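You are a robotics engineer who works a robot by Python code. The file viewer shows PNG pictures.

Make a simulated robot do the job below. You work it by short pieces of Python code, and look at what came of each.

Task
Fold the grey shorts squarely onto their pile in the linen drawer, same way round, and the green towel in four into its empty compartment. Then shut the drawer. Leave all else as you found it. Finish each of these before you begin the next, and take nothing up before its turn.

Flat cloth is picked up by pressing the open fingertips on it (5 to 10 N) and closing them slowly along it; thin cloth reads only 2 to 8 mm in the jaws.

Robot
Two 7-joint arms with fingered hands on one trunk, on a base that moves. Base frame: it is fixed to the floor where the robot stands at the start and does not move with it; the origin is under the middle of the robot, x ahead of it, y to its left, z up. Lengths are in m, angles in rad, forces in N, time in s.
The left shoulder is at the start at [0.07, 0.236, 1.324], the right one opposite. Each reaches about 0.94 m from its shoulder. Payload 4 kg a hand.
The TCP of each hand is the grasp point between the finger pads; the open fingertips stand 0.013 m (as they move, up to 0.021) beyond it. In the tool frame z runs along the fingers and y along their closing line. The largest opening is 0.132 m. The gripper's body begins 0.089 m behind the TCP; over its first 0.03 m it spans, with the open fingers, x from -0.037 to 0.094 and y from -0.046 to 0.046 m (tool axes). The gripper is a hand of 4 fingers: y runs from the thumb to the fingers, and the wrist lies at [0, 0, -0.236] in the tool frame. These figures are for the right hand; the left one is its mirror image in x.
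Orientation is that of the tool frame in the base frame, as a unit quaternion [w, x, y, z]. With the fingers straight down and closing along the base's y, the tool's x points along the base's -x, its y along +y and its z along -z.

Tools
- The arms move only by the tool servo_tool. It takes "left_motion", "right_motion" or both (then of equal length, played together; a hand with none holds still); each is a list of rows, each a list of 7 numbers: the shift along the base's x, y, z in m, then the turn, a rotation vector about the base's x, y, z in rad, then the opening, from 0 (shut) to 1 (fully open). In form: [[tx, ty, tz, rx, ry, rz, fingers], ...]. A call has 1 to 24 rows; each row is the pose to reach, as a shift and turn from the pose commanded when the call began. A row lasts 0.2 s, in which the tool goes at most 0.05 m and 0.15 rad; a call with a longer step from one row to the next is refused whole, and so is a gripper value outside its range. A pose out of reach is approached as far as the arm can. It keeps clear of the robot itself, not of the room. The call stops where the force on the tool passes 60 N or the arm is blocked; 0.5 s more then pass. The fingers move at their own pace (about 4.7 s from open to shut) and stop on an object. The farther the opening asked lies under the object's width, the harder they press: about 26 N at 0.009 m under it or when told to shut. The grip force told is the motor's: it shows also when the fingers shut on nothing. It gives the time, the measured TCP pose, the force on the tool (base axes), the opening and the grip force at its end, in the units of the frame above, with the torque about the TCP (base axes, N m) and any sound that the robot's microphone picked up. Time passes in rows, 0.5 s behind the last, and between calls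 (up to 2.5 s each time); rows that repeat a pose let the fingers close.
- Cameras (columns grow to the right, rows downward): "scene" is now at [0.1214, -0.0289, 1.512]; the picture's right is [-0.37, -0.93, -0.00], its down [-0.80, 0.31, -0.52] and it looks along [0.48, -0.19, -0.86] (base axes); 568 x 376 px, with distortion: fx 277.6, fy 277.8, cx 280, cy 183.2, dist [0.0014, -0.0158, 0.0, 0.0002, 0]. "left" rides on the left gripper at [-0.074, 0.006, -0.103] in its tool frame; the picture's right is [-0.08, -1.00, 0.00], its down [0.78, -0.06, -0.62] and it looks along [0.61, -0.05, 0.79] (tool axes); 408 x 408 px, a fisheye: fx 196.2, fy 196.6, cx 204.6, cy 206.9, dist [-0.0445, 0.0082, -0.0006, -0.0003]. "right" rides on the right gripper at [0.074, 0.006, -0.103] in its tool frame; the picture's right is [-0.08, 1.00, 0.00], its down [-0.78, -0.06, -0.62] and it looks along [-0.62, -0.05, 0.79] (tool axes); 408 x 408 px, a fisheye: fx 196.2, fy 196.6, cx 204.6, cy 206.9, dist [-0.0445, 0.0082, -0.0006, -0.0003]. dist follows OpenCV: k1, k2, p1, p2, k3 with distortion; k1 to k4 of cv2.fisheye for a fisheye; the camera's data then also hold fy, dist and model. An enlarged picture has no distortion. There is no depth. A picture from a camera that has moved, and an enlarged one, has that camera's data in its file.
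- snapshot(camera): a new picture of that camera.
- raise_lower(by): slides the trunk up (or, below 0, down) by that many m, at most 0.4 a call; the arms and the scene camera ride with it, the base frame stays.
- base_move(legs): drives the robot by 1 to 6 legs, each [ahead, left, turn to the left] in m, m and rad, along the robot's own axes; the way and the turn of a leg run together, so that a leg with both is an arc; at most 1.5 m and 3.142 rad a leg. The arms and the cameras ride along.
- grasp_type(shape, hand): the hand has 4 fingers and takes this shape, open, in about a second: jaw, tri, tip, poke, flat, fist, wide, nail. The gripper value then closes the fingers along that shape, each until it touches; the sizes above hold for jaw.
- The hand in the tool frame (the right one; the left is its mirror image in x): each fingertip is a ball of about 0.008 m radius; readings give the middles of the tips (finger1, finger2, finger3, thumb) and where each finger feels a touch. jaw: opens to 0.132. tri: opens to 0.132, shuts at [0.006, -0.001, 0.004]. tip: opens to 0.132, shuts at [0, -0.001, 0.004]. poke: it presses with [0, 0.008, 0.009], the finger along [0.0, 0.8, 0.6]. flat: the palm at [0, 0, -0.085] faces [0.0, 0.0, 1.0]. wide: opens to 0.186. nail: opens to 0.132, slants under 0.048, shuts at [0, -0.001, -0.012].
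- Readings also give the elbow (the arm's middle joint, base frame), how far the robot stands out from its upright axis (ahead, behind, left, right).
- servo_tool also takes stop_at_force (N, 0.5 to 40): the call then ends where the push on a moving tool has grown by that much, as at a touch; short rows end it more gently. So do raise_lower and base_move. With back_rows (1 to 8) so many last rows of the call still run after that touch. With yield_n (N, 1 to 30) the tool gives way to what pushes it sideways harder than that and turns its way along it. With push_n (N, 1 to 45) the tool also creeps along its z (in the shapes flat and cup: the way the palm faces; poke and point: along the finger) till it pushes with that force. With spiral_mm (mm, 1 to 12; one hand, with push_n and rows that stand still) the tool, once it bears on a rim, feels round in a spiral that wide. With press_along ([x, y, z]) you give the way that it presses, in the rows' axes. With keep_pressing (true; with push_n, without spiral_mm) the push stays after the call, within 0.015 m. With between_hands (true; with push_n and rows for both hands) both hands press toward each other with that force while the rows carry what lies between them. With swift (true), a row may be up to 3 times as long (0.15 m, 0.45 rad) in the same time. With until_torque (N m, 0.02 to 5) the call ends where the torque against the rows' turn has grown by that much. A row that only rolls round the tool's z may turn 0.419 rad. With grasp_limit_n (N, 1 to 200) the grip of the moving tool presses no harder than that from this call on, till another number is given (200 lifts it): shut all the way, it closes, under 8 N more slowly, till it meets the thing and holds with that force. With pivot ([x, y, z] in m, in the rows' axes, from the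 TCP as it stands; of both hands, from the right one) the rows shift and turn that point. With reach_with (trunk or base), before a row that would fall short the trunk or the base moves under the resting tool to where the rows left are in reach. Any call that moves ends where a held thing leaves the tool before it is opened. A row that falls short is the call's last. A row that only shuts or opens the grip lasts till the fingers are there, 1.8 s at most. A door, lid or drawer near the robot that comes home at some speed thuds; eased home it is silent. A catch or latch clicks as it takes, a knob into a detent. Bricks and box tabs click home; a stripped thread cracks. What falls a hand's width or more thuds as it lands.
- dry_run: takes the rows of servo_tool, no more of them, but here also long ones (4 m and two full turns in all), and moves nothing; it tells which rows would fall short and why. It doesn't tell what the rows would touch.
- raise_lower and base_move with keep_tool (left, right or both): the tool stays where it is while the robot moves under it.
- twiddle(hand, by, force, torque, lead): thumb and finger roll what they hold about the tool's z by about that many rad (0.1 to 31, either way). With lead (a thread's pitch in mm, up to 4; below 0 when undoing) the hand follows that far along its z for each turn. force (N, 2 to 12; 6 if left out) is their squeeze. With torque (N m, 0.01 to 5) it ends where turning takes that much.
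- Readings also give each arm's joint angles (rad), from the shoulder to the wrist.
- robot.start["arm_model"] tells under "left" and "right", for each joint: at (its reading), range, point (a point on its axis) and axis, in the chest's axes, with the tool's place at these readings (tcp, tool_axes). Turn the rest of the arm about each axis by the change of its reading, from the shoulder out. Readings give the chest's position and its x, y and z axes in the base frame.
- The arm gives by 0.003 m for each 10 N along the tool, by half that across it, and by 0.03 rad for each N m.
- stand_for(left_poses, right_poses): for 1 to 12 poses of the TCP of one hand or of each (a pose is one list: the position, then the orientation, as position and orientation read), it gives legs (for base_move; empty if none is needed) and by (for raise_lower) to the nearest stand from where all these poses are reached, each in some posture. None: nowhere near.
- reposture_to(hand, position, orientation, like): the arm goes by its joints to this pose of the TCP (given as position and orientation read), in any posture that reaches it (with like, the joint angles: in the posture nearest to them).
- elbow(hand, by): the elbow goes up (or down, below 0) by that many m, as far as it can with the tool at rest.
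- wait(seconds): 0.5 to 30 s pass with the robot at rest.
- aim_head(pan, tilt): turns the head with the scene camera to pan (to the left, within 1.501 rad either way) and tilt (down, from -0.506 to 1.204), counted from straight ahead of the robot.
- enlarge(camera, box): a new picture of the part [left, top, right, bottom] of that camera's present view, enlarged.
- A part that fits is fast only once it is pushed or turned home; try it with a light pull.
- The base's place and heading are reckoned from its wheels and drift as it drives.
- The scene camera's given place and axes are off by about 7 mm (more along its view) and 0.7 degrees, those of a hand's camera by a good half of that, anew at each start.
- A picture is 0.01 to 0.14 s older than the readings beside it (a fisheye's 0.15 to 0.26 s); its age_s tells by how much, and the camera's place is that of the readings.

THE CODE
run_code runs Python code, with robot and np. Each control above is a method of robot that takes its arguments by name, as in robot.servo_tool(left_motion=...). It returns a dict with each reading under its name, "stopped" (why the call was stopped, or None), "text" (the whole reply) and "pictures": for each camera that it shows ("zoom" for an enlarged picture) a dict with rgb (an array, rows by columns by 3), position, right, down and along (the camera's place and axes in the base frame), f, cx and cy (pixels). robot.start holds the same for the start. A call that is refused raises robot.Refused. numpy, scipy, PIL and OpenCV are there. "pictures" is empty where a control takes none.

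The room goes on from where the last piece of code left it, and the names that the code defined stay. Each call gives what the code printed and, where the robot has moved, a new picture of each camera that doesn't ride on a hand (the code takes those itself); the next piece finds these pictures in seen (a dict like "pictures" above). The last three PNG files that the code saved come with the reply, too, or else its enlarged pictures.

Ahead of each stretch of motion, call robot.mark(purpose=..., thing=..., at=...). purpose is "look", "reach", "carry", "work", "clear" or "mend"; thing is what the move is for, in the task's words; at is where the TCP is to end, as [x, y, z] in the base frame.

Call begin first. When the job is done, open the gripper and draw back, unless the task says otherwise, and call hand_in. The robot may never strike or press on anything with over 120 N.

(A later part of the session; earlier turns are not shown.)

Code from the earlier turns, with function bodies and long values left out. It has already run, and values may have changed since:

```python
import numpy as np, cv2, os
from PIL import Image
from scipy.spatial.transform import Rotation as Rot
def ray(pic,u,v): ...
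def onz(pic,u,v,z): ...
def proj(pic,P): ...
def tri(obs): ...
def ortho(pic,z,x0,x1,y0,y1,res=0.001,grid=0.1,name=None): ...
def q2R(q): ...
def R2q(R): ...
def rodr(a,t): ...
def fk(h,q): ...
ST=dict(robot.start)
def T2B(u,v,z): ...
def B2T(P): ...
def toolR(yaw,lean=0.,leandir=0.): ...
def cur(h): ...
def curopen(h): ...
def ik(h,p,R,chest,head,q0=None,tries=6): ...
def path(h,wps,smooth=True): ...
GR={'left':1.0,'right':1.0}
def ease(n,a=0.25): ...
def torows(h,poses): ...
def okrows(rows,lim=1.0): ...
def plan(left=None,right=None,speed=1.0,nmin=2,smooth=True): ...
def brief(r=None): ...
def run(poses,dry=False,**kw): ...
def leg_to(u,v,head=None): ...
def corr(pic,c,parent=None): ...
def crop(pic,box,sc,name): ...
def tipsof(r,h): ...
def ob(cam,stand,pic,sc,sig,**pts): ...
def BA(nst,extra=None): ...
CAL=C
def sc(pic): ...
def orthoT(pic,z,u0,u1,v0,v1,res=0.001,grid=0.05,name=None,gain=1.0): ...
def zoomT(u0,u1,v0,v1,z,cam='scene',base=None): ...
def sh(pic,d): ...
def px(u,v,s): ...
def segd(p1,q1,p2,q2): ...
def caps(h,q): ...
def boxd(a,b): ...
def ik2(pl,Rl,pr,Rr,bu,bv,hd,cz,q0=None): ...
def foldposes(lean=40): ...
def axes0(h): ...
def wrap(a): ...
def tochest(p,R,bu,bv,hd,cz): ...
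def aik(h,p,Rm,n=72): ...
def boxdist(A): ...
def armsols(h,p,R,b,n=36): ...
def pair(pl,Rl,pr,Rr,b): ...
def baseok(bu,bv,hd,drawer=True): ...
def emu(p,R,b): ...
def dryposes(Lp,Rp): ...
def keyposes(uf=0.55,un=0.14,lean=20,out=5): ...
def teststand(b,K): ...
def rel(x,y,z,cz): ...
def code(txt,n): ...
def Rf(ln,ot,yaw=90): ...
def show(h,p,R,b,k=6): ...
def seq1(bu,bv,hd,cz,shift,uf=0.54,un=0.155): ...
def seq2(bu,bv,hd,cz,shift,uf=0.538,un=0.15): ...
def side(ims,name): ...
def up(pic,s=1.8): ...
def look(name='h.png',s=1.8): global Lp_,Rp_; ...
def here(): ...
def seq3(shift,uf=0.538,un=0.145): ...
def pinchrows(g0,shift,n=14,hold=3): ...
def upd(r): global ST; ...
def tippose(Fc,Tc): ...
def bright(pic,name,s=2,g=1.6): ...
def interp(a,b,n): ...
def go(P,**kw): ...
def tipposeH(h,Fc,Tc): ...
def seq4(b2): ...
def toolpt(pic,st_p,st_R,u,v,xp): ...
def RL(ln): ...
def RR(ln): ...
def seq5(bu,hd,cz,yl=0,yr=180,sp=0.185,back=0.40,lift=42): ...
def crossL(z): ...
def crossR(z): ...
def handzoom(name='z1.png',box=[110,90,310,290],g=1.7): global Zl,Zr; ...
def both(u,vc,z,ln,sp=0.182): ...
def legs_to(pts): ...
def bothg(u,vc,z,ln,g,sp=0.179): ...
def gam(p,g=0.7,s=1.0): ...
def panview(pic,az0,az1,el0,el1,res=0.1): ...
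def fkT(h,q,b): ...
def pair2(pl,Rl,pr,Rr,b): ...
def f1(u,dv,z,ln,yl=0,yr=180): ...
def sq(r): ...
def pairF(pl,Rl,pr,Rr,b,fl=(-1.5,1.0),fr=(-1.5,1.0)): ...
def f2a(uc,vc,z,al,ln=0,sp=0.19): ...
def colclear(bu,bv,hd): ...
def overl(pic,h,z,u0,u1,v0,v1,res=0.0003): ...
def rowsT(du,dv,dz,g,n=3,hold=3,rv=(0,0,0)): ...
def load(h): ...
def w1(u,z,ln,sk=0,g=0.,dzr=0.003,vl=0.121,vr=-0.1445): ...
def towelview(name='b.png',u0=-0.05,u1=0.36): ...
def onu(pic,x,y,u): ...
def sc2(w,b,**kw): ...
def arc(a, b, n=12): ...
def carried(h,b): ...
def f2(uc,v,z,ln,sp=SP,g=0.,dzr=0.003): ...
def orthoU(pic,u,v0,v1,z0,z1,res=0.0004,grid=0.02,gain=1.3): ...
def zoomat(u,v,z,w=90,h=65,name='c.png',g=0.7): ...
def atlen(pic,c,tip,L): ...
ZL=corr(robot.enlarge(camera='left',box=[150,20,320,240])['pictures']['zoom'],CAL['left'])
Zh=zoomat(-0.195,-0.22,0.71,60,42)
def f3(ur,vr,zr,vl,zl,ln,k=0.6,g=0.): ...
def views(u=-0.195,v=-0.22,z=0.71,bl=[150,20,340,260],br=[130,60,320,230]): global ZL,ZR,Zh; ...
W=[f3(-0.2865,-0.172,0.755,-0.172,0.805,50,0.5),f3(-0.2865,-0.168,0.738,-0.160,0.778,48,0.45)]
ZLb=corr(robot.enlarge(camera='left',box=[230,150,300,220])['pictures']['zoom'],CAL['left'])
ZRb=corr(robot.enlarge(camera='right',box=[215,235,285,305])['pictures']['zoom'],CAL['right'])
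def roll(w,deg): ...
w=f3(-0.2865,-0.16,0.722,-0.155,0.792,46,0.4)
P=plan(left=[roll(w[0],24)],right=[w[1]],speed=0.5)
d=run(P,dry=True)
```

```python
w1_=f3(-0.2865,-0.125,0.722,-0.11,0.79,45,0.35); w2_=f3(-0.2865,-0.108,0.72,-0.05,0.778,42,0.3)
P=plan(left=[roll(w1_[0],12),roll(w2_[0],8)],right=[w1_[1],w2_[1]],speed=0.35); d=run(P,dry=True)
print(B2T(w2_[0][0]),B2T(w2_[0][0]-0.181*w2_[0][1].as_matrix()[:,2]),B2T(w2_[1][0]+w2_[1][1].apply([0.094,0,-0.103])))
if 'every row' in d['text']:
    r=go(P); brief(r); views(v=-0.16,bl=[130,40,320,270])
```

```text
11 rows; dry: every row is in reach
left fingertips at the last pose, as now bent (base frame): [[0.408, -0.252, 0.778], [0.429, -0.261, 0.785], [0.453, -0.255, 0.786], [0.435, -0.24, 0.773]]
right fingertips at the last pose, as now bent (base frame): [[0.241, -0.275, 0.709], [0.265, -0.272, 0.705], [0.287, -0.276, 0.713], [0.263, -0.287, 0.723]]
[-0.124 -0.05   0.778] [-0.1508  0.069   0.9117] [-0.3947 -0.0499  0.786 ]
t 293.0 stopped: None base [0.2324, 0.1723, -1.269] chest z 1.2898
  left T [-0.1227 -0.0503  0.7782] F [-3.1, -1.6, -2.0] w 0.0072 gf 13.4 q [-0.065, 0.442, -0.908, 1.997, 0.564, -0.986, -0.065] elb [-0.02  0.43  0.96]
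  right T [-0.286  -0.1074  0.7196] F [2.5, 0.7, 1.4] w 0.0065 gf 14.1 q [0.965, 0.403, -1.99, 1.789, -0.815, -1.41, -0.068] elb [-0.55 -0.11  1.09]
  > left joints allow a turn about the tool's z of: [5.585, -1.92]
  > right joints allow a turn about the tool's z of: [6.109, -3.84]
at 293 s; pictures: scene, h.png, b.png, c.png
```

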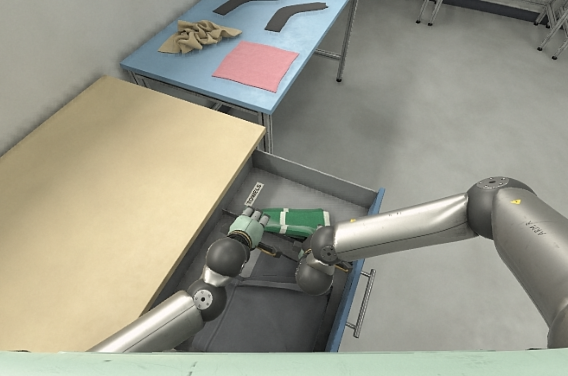

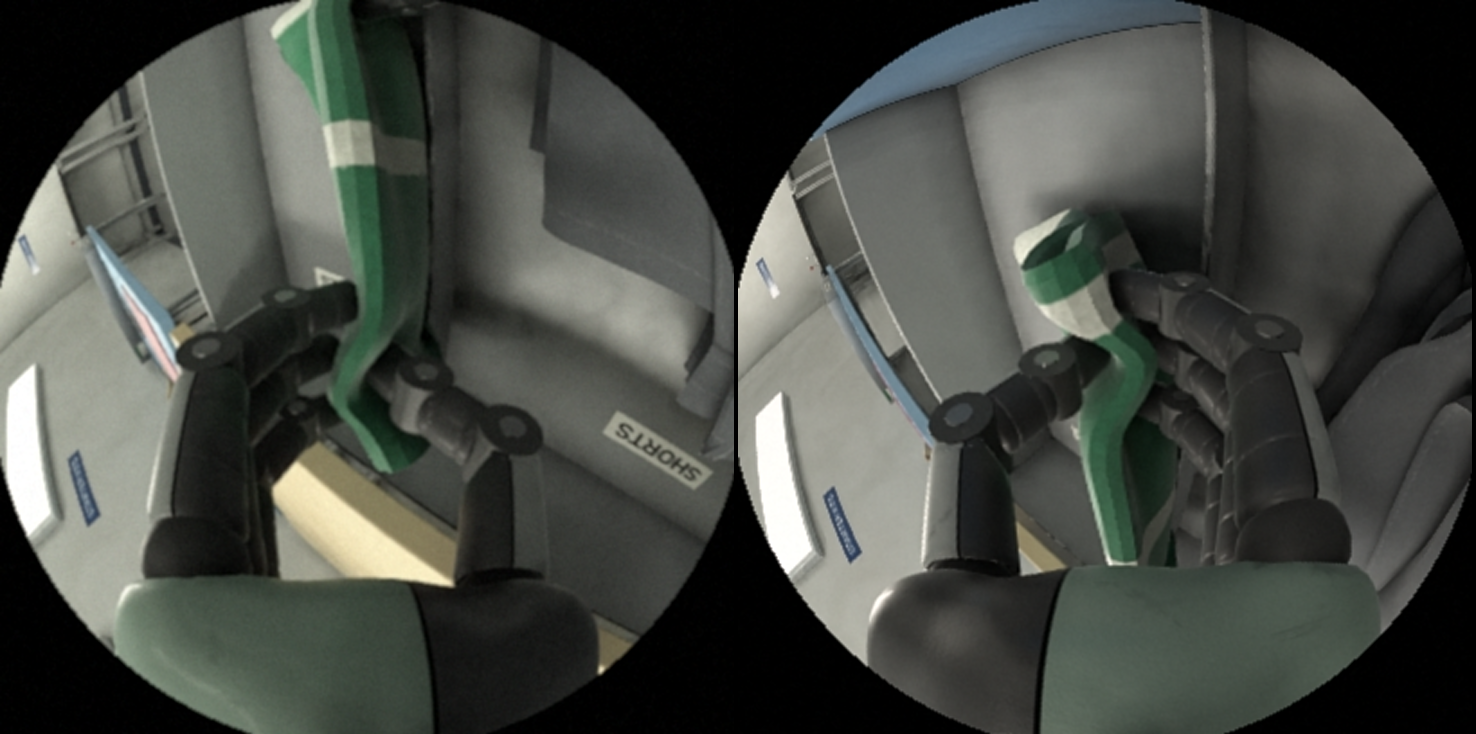

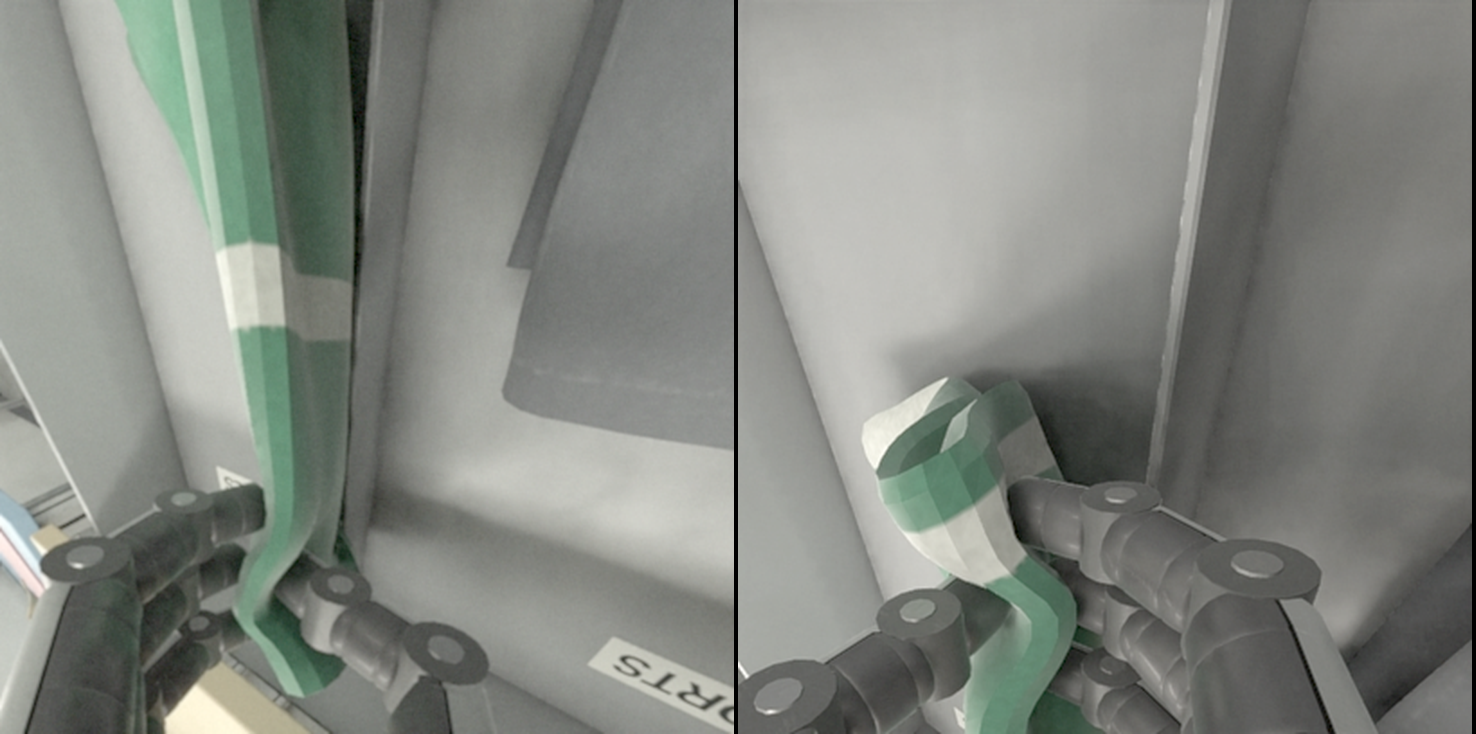

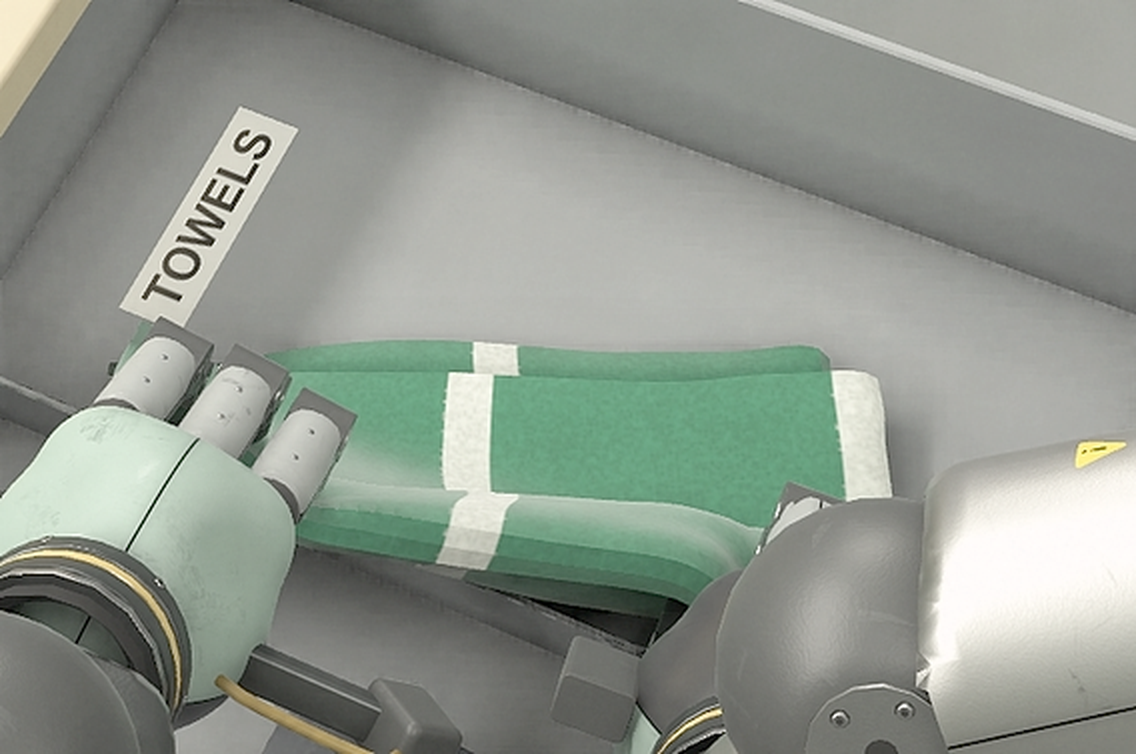

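```python
ZLb=corr(robot.enlarge(camera='left',box=[205,150,275,220])['pictures']['zoom'],CAL['left'])
ZRb=corr(robot.enlarge(camera='right',box=[185,225,275,315])['pictures']['zoom'],CAL['right'])
side([gam(ZLb,0.45,1.8),gam(ZRb,0.45,1.8)],'b.png')
Z2=zoomat(-0.06,-0.12,0.68,24,17,'c.png',0.55)
for z in (0.655,0.67,0.687): print(B2T(onz(ZL,*px(357,566,1.8),z)),B2T(onz(ZL,*px(340,535,1.8),z)))
```

```text
[-0.017  -0.0842  0.655 ] [-0.0386 -0.1011  0.655 ]
[-0.0331 -0.0761  0.67  ] [-0.053  -0.0917  0.67  ]
[-0.0513 -0.0669  0.687 ] [-0.0692 -0.081   0.687 ]
at 293 s; pictures: b.png, c.png
```

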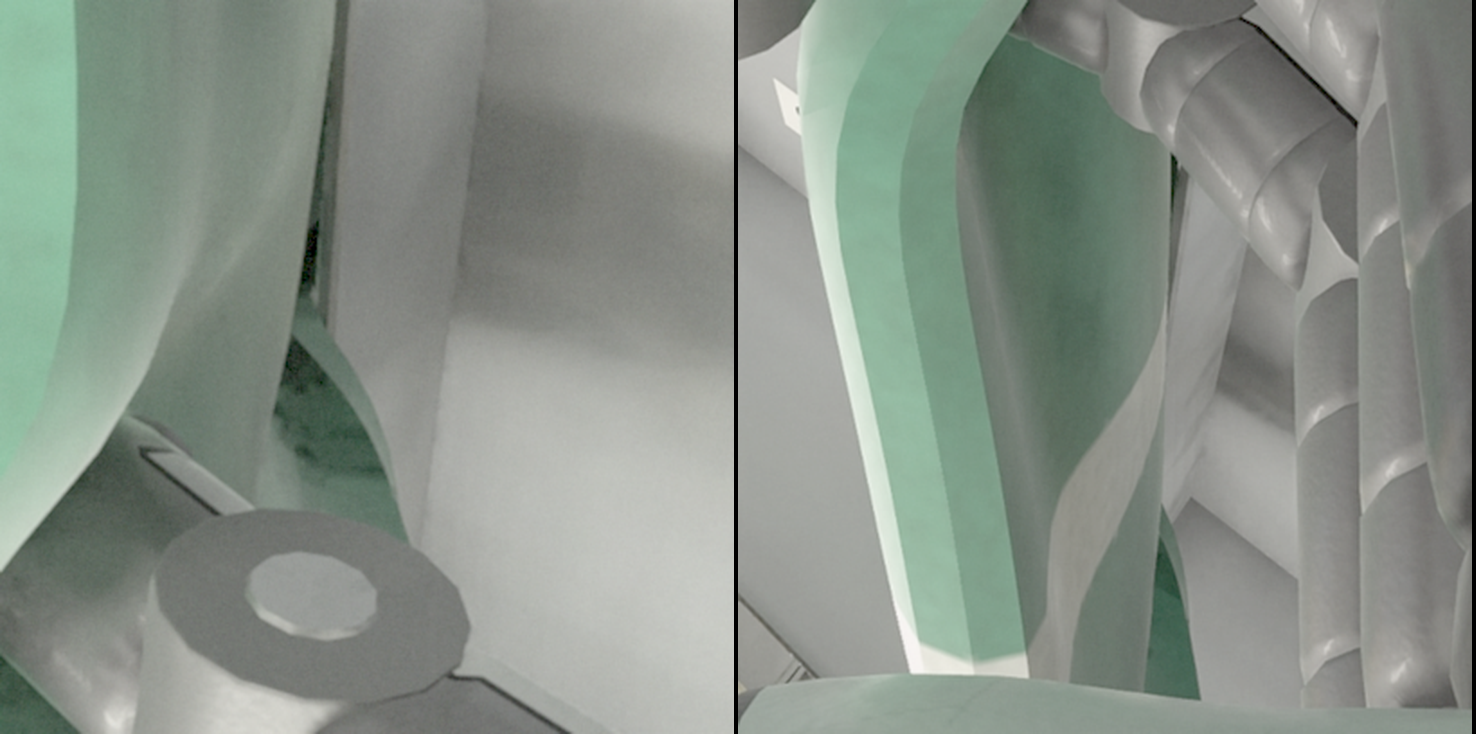

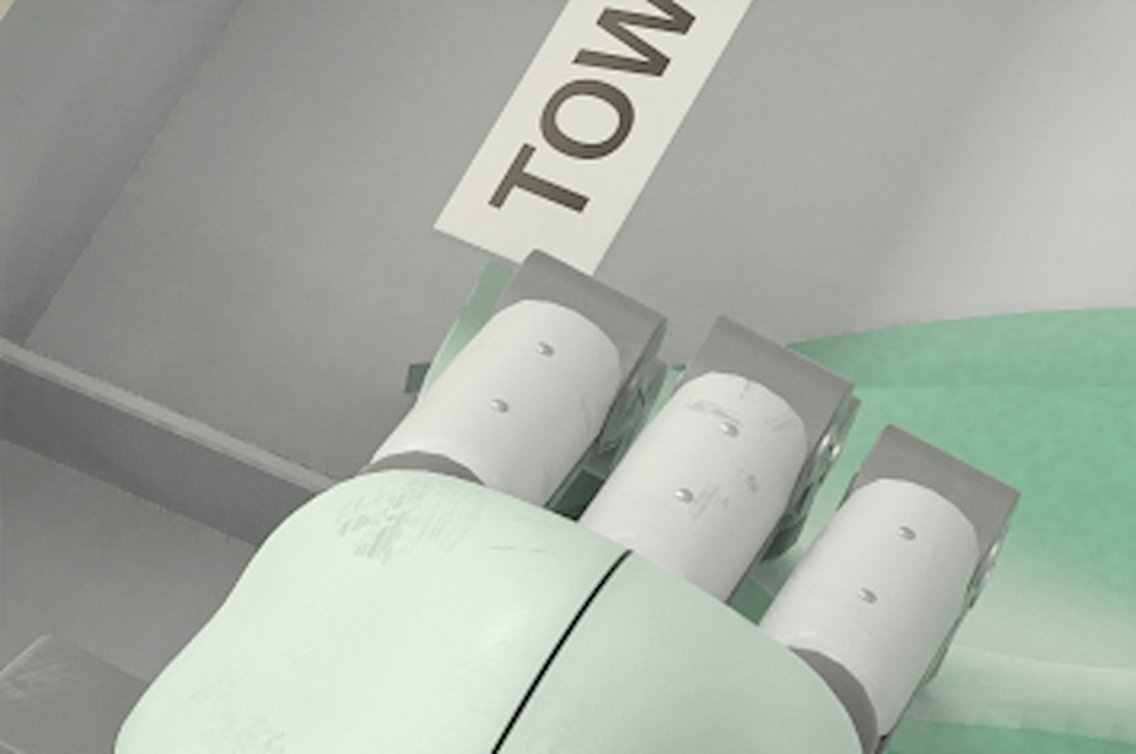

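```python
SP=0.181
W=[f3(-0.2865,-0.125,0.73,-0.095,0.793,44,0.3),f3(-0.2865,-0.14,0.737,-0.135,0.785,45,0.3),f3(-0.2865,-0.135,0.738,-0.135,0.768,45,0.3),f3(-0.2865,-0.09,0.74,-0.09,0.764,45,0.3)]
W3=[f3(-0.2865,-0.035,0.745,-0.035,0.762,43,0.3),f3(-0.2865,-0.005,0.748,-0.005,0.748,40,0.3)]
print(dryposes([w[0][:2] for w in W+W3],[w[1][:2] for w in W+W3]))
P=plan(left=[w[0] for w in W],right=[w[1] for w in W],speed=0.35)
r=go(P); brief(r); views(v=-0.16,bl=[170,90,320,250])
```

```text
every row is in reach
t 296.3 stopped: None base [0.2324, 0.1723, -1.269] chest z 1.2899
  left T [-0.1078 -0.089   0.7638] F [-1.0, -0.4, -0.9] w 0.0072 gf 14.5 q [-0.124, 0.354, -0.6, 1.888, 0.049, -0.824, 0.234] elb [-0.05  0.43  0.96]
  right T [-0.2867 -0.091   0.7405] F [0.4, -0.5, 0.0] w 0.0061 gf 13.4 q [0.646, 0.412, -1.588, 1.78, -0.925, -1.703, -0.257] elb [-0.58 -0.05  1.02]
  > left joints allow a turn about the tool's z of: [4.887, -1.396]
  > right joints allow a turn about the tool's z of: [4.712, -2.967]
at 296 s; pictures: scene, h.png, b.png, c.png
```

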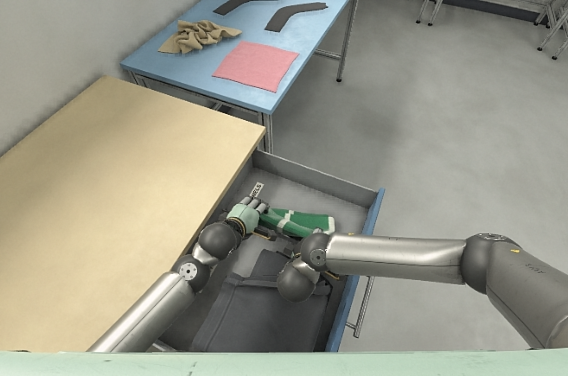

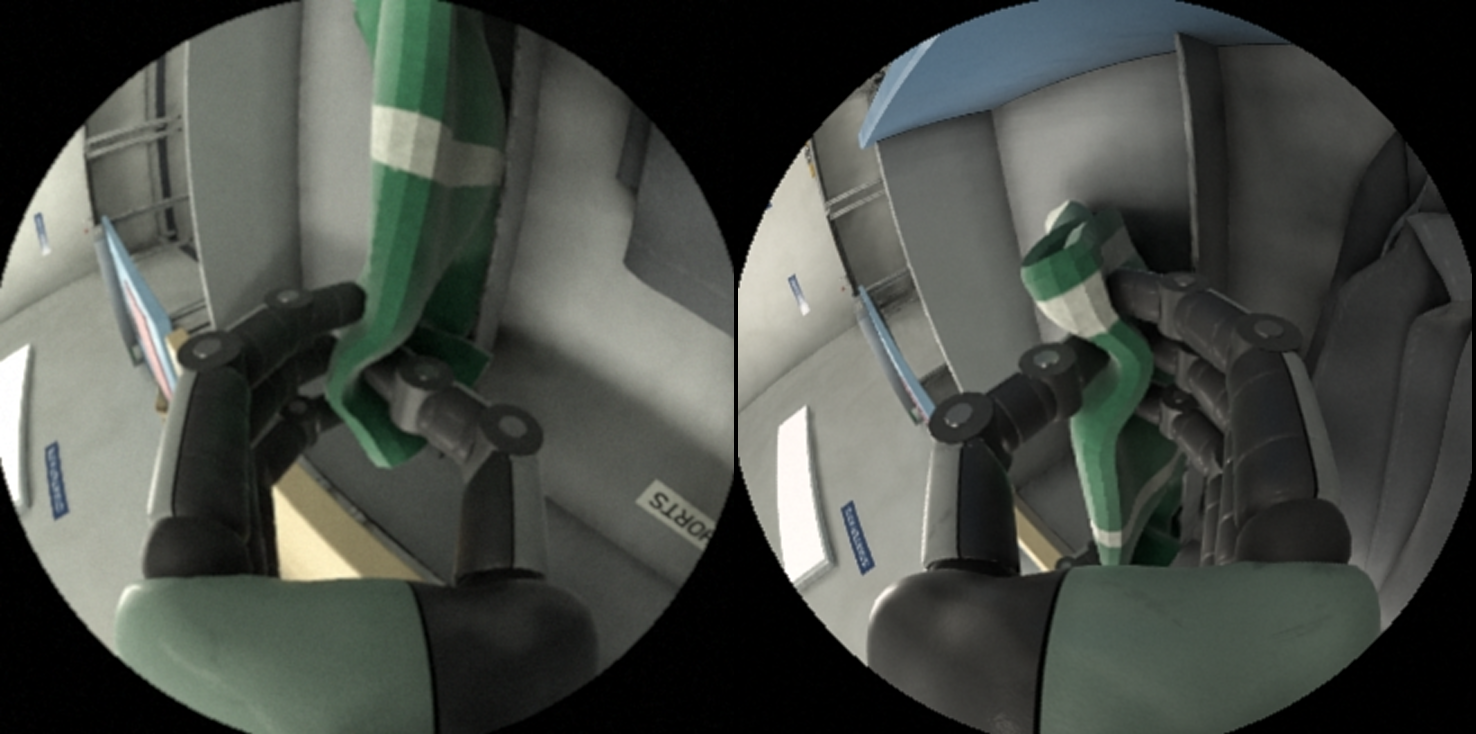

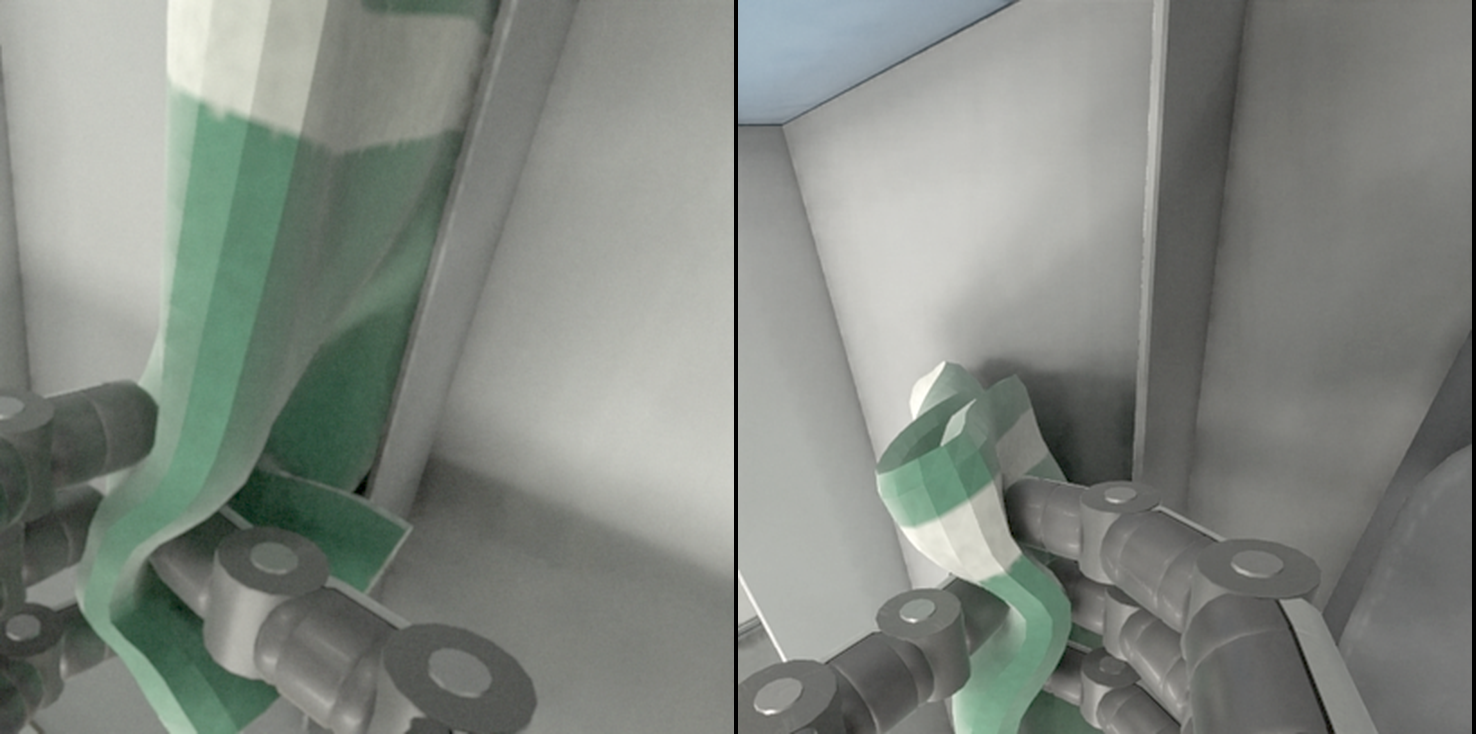

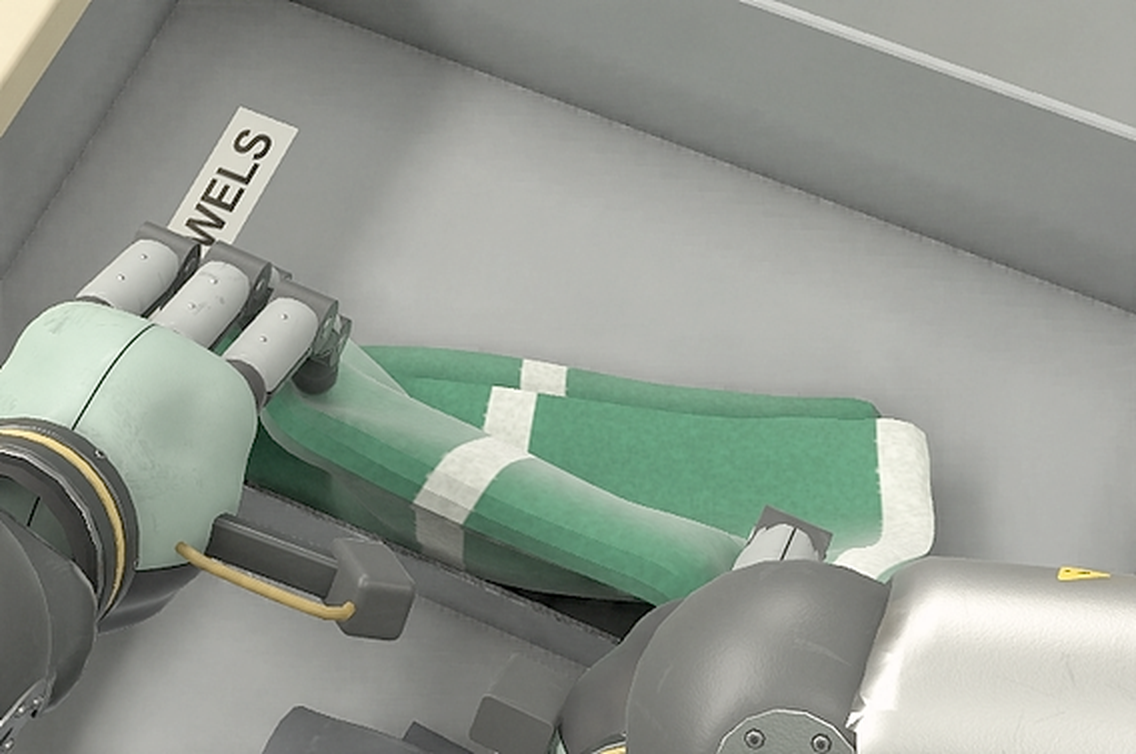

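```python
here()
```

```text
at 296 s; pictures: none, as the robot has not moved
```

```python
print(here()); 
for h in ('left','right'): print(h, B2T(cur(h)[0]).round(4), GR[h])
views()
```

```text
(np.float64(-0.3798765781561748), np.float64(0.3346885647409479), np.float64(-64.70834420210146), 1.2899)
left [-0.1078 -0.089   0.7638] 0.0
right [-0.2867 -0.091   0.7405] 0.0
at 296 s; pictures: h.png, b.png, c.png
```

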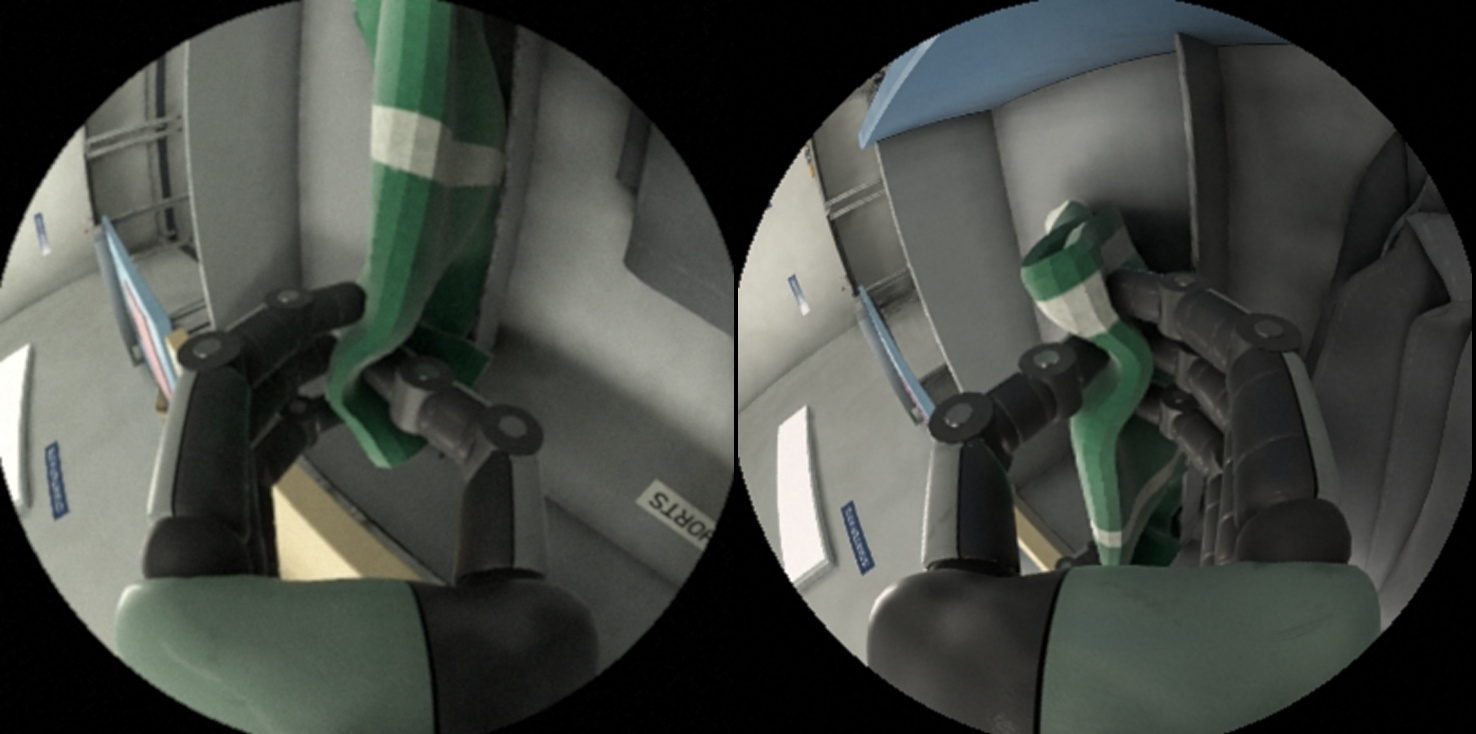

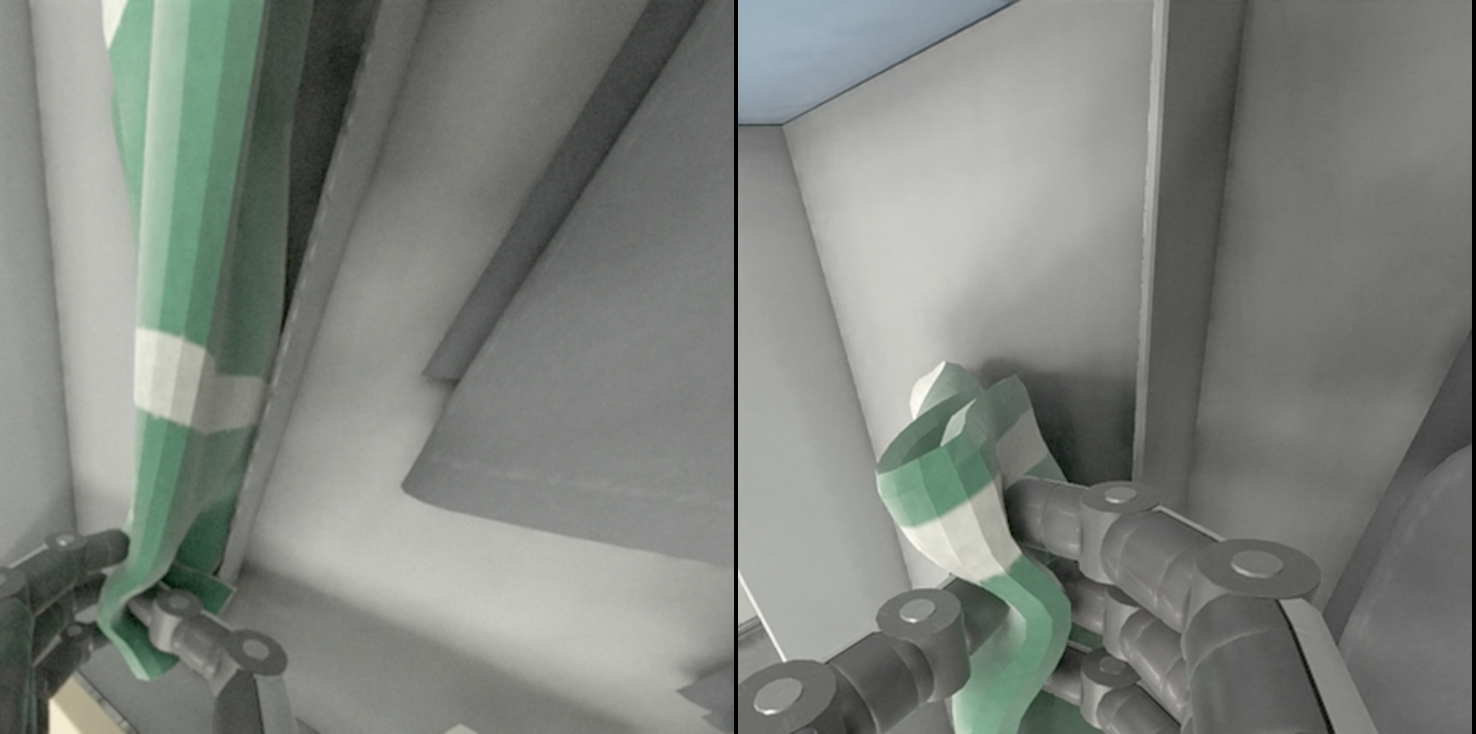

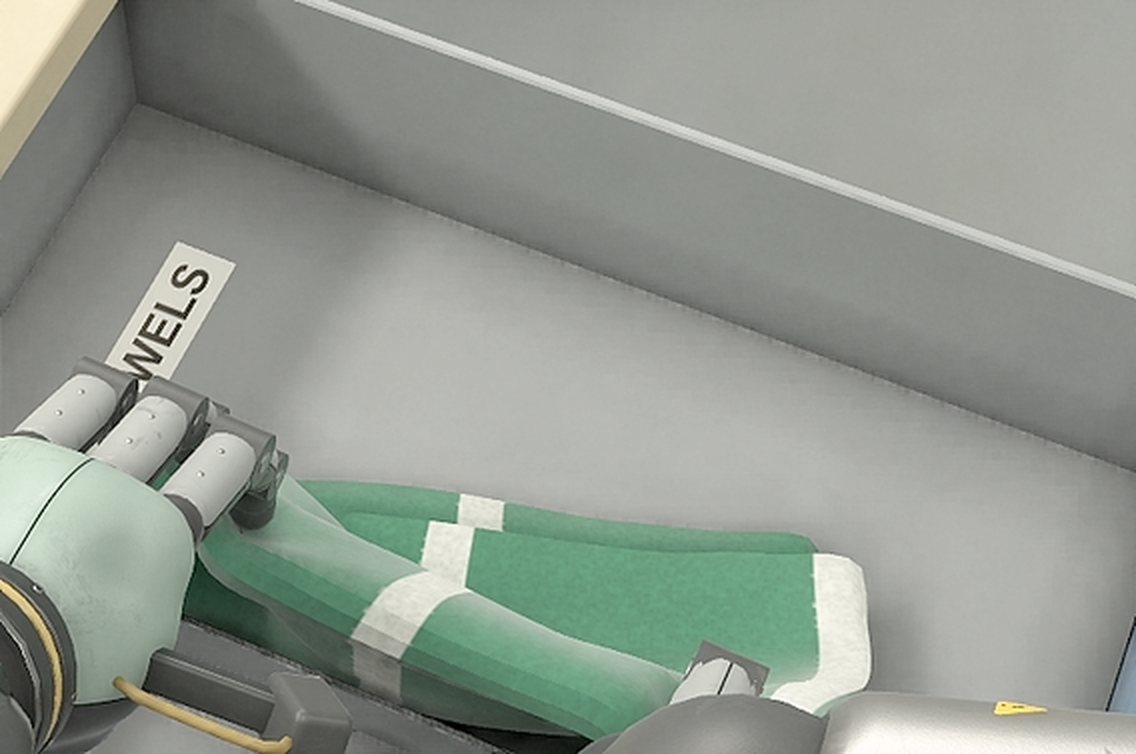

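```python
ZL=corr(robot.enlarge(camera='left',box=[190,150,300,270])['pictures']['zoom'],CAL['left'])
ZR=corr(robot.enlarge(camera='right',box=[165,200,285,320])['pictures']['zoom'],CAL['right'])
side([gam(ZL,0.5,2.0),gam(ZR,0.5,2.0)],'b.png')
print(ZL['rgb'].shape)
```

```text
(408, 408, 3)
at 296 s; pictures: b.png
```

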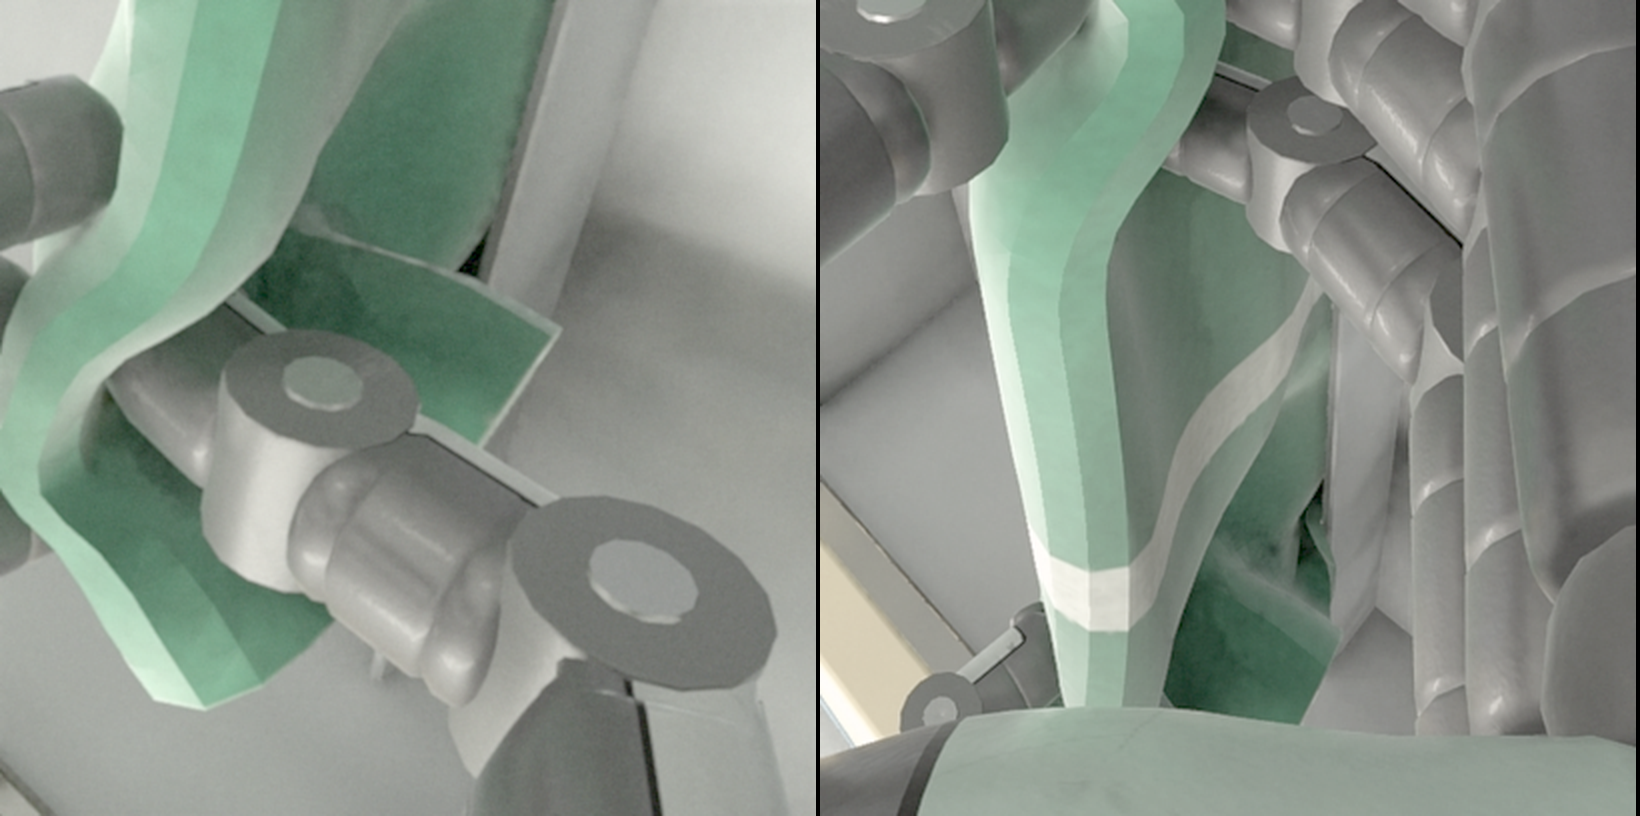

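```python
P,e=tri([(ZL,*px(560,328,2)),(ZR,*px(1338-820,637,2))]); print(B2T(P).round(3),e)
for z in (0.66,0.687,0.70,0.72): print(z,B2T(onz(ZL,*px(560,328,2),z)).round(3), B2T(onz(ZL,*px(480,445,2),z)).round(3), B2T(onz(ZL,*px(290,232,2),z)).round(3))
print(B2T(ZL['position']).round(3),B2T(ZR['position']).round(3))
Zh=zoomat(-0.15,-0.16,0.70,45,32)
Image.fromarray(up(corr(robot.snapshot(camera='scene')['pictures']['scene'],CAL['scene']),2)).save('s.png')
```

```text
[-0.109 -0.06   0.718] [0.0024, 0.0024]
0.66 [-0.068 -0.078  0.66 ] [-0.034 -0.085  0.66 ] [-0.059 -0.14   0.66 ]
0.687 [-0.087 -0.068  0.687] [-0.058 -0.075  0.687] [-0.079 -0.121  0.687]
0.7 [-0.096 -0.064  0.7  ] [-0.07 -0.07  0.7 ] [-0.089 -0.112  0.7  ]
0.72 [-0.11  -0.057  0.72 ] [-0.088 -0.062  0.72 ] [-0.104 -0.098  0.72 ]
[-0.193 -0.016  0.839] [-0.364 -0.013  0.808]
at 296 s; pictures: c.png, s.png
```

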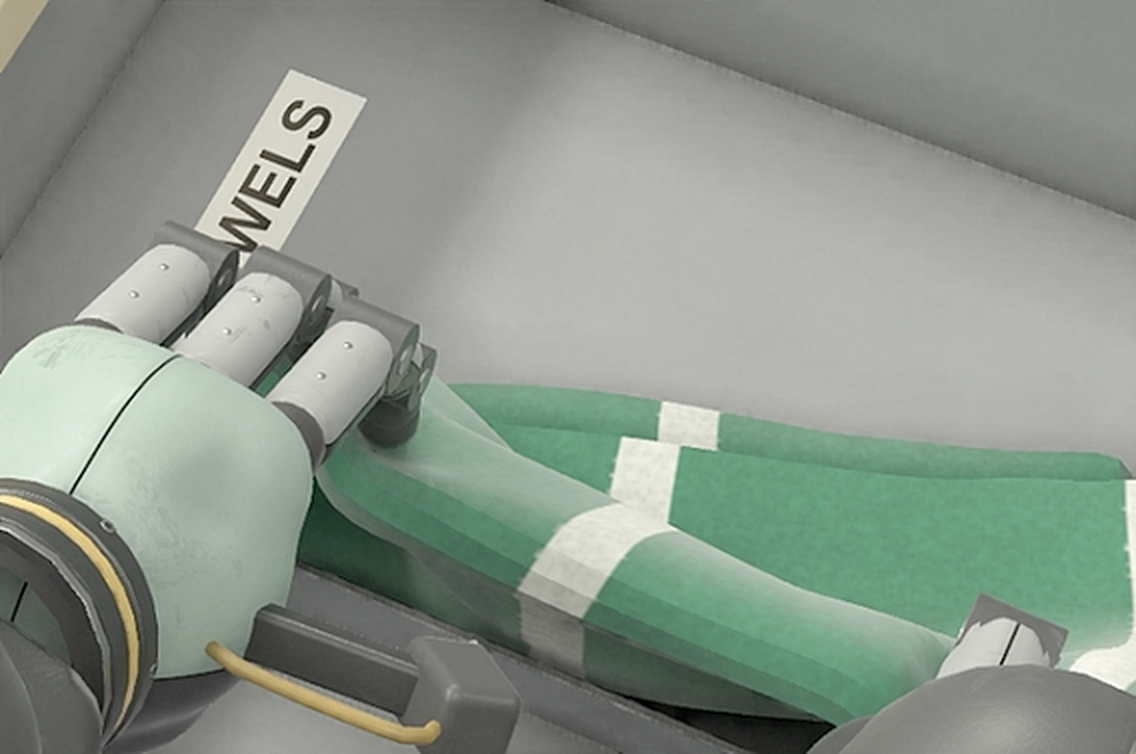

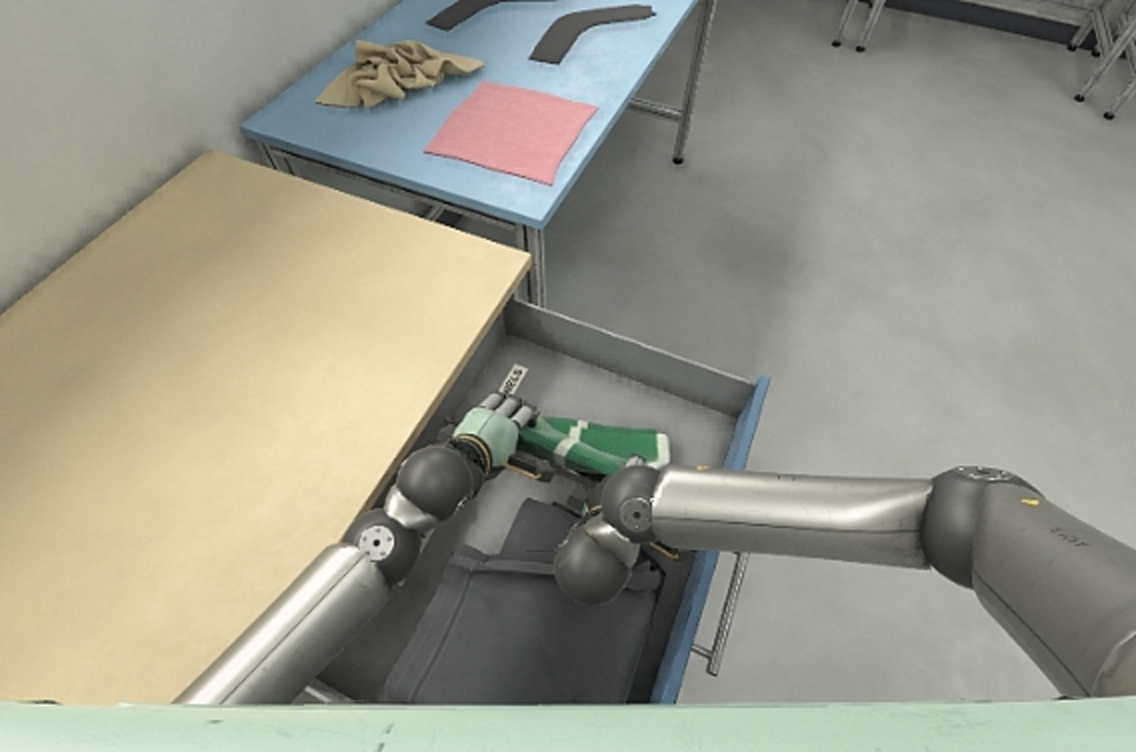

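```python
print(SP)
way=[(-0.065,0.845,20),(-0.05,0.815,5),(-0.09,0.805,0),(-0.15,0.78,-5),(-0.20,0.735,-8),(-0.24,0.695,0)]
Ls=[];Rs=[]
for v,z,ln in way:
    a,b=f2(-0.196,v,z,ln,sp=SP); Ls.append(a); Rs.append(b)
P=plan(left=Ls,right=Rs,speed=0.8); run(P,dry=True)
```

```text
0.181
16 rows; dry: left hand would fall short: row 16 (row 16: the arm is stretched; short by 0.007 m and 0.017 rad; the last pose is in reach with the trunk moved by -0.15 m; with reach_with the robot looks for a place from which the rows are in reach)
left fingertips at the last pose, as now bent (base frame): [[0.399, -0.442, 0.691], [0.421, -0.453, 0.689], [0.445, -0.447, 0.691], [0.424, -0.429, 0.694]]
right fingertips at the last pose, as now bent (base frame): [[0.223, -0.399, 0.693], [0.247, -0.394, 0.691], [0.269, -0.405, 0.693], [0.244, -0.418, 0.695]]
at 296 s; pictures: scene
```

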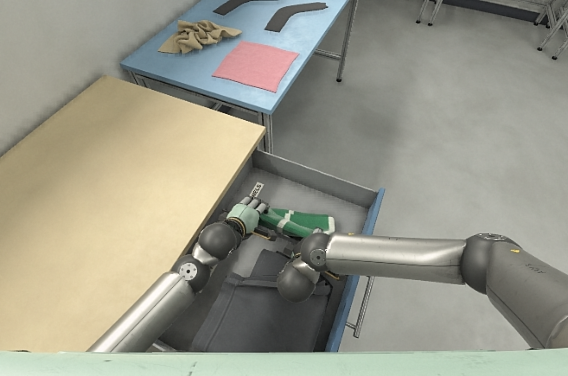

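```python
bu,bv,hd,cz=here()
for dz in (-0.04,-0.08):
    way=[(-0.065,0.845,20),(-0.05,0.815,5),(-0.09,0.805,0),(-0.15,0.78,-8),(-0.20,0.735,-12),(-0.245,0.69,-3),(-0.24,0.74,0),(-0.20,0.82,15)]
    Ls=[];Rs=[]
    for v,z,ln in way:
        a,b=f2(-0.196,v,z,ln,sp=SP); Ls.append(emu(a[0],a[1],(bu,bv,hd,cz+dz))); Rs.append(emu(b[0],b[1],(bu,bv,hd,cz+dz)))
    print(dz,dryposes(Ls,Rs))
print([k for k in ST.keys()])
print(ST['text'] if 'text' in ST else '')
```

```text
-0.04 right hand would fall short: row 2, 3, 4 (row 2: joint 6 at its end (1 is at the shoulder); short by 0.016 m and 0.14 rad; another posture of the arm reaches the last pose; with reach_with the robot looks for a place from which the rows are in reach)
-0.08 left hand would fall short: row 5, 6 (row 5: joint 3 at its end (1 is at the shoulder); short by 0.007 m and 0.017 rad; another posture of the arm reaches the last pose; with reach_with the robot looks for a place from which the rows are in reach)
right hand would fall short: row 1, 2, 3, 4, 5 (row 1: joint 6 at its end (1 is at the shoulder); short by 0.028 m and 0.07 rad; another posture of the arm reaches the last pose; with reach_with the robot looks for a place from which the rows are in reach)
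['stopped', 'text', 'clock', 'left_position', 'left_orientation', 'left_wrist_force', 'left_ft_torque', 'left_grip_width', 'left_finger_force', 'left_shape', 'left_fingertips', 'left_joint angles', 'left_elbow', 'right_position', 'right_orientation', 'right_wrist_force', 'right_ft_torque', 'right_grip_width', 'right_finger_force', 'right_shape', 'right_fingertips', 'right_joint angles', 'right_elbow', "left joints allow a turn about the tool's z of", "right joints allow a turn about the tool's z of", 'trunk travel left (down, up)', 'robot x, y, heading', 'stands out', 'chest position', 'chest axes', 'head pan, tilt']
clock: 296.3
left_position: [0.4429, -0.2851, 0.7638]
left_orientation: [0.385, 0.92, -0.074, -0.004]
left_wrist_force: [-1.0, -0.4, -0.9]
left_ft_torque: [-0.06, -0.11, 0.06]
left_grip_width: 0.0072
left_finger_force: 14.5
left_shape: jaw
left_fingertips: [[-0.023, 0.0091, 0.0044], [0.0006, 0.0171, 0.0051], [0.0227, 0.0089, 0.0037], [0.0008, -0.0079, 0.0017]]
left_joint angles: [-0.124, 0.354, -0.6, 1.888, 0.049, -0.824, 0.234]
left_elbow: [0.5739, 0.223, 0.9578]
right_position: [0.2654, -0.2622, 0.7405]
right_orientation: [-0.009, 0.073, 0.92, -0.386]
right_wrist_force: [0.4, -0.5, 0.0]
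right_ft_torque: [0.12, -0.03, 0.0]
right_grip_width: 0.0061
right_finger_force: 13.4
right_shape: jaw
right_fingertips: [[0.0233, 0.0075, 0.0037], [0.0, 0.016, 0.0056], [-0.0231, 0.0085, 0.0046], [0.0003, -0.0077, 0.0019]]
right_joint angles: [0.646, 0.412, -1.588, 1.78, -0.925, -1.703, -0.257]
right_elbow: [-0.0191, -0.1819, 1.0249]
left joints allow a turn about the tool's z of: [4.887, -1.396]
right joints allow a turn about the tool's z of: [4.712, -2.967]
trunk travel left (down, up): [-0.77, 0.17]
robot x, y, heading: [0.2324, 0.1723, -1.269]
stands out: [0.54, 0.29, 0.42, 0.4]
chest position: [0.2341, 0.1736, 1.2899]
chest axes: [[0.2933, -0.956, -0.0021], [0.956, 0.2933, -0.0002], [0.0008, -0.0019, 1.0]]
head pan, tilt: [-0.002, 0.977]
at 296 s; pictures: scene
```

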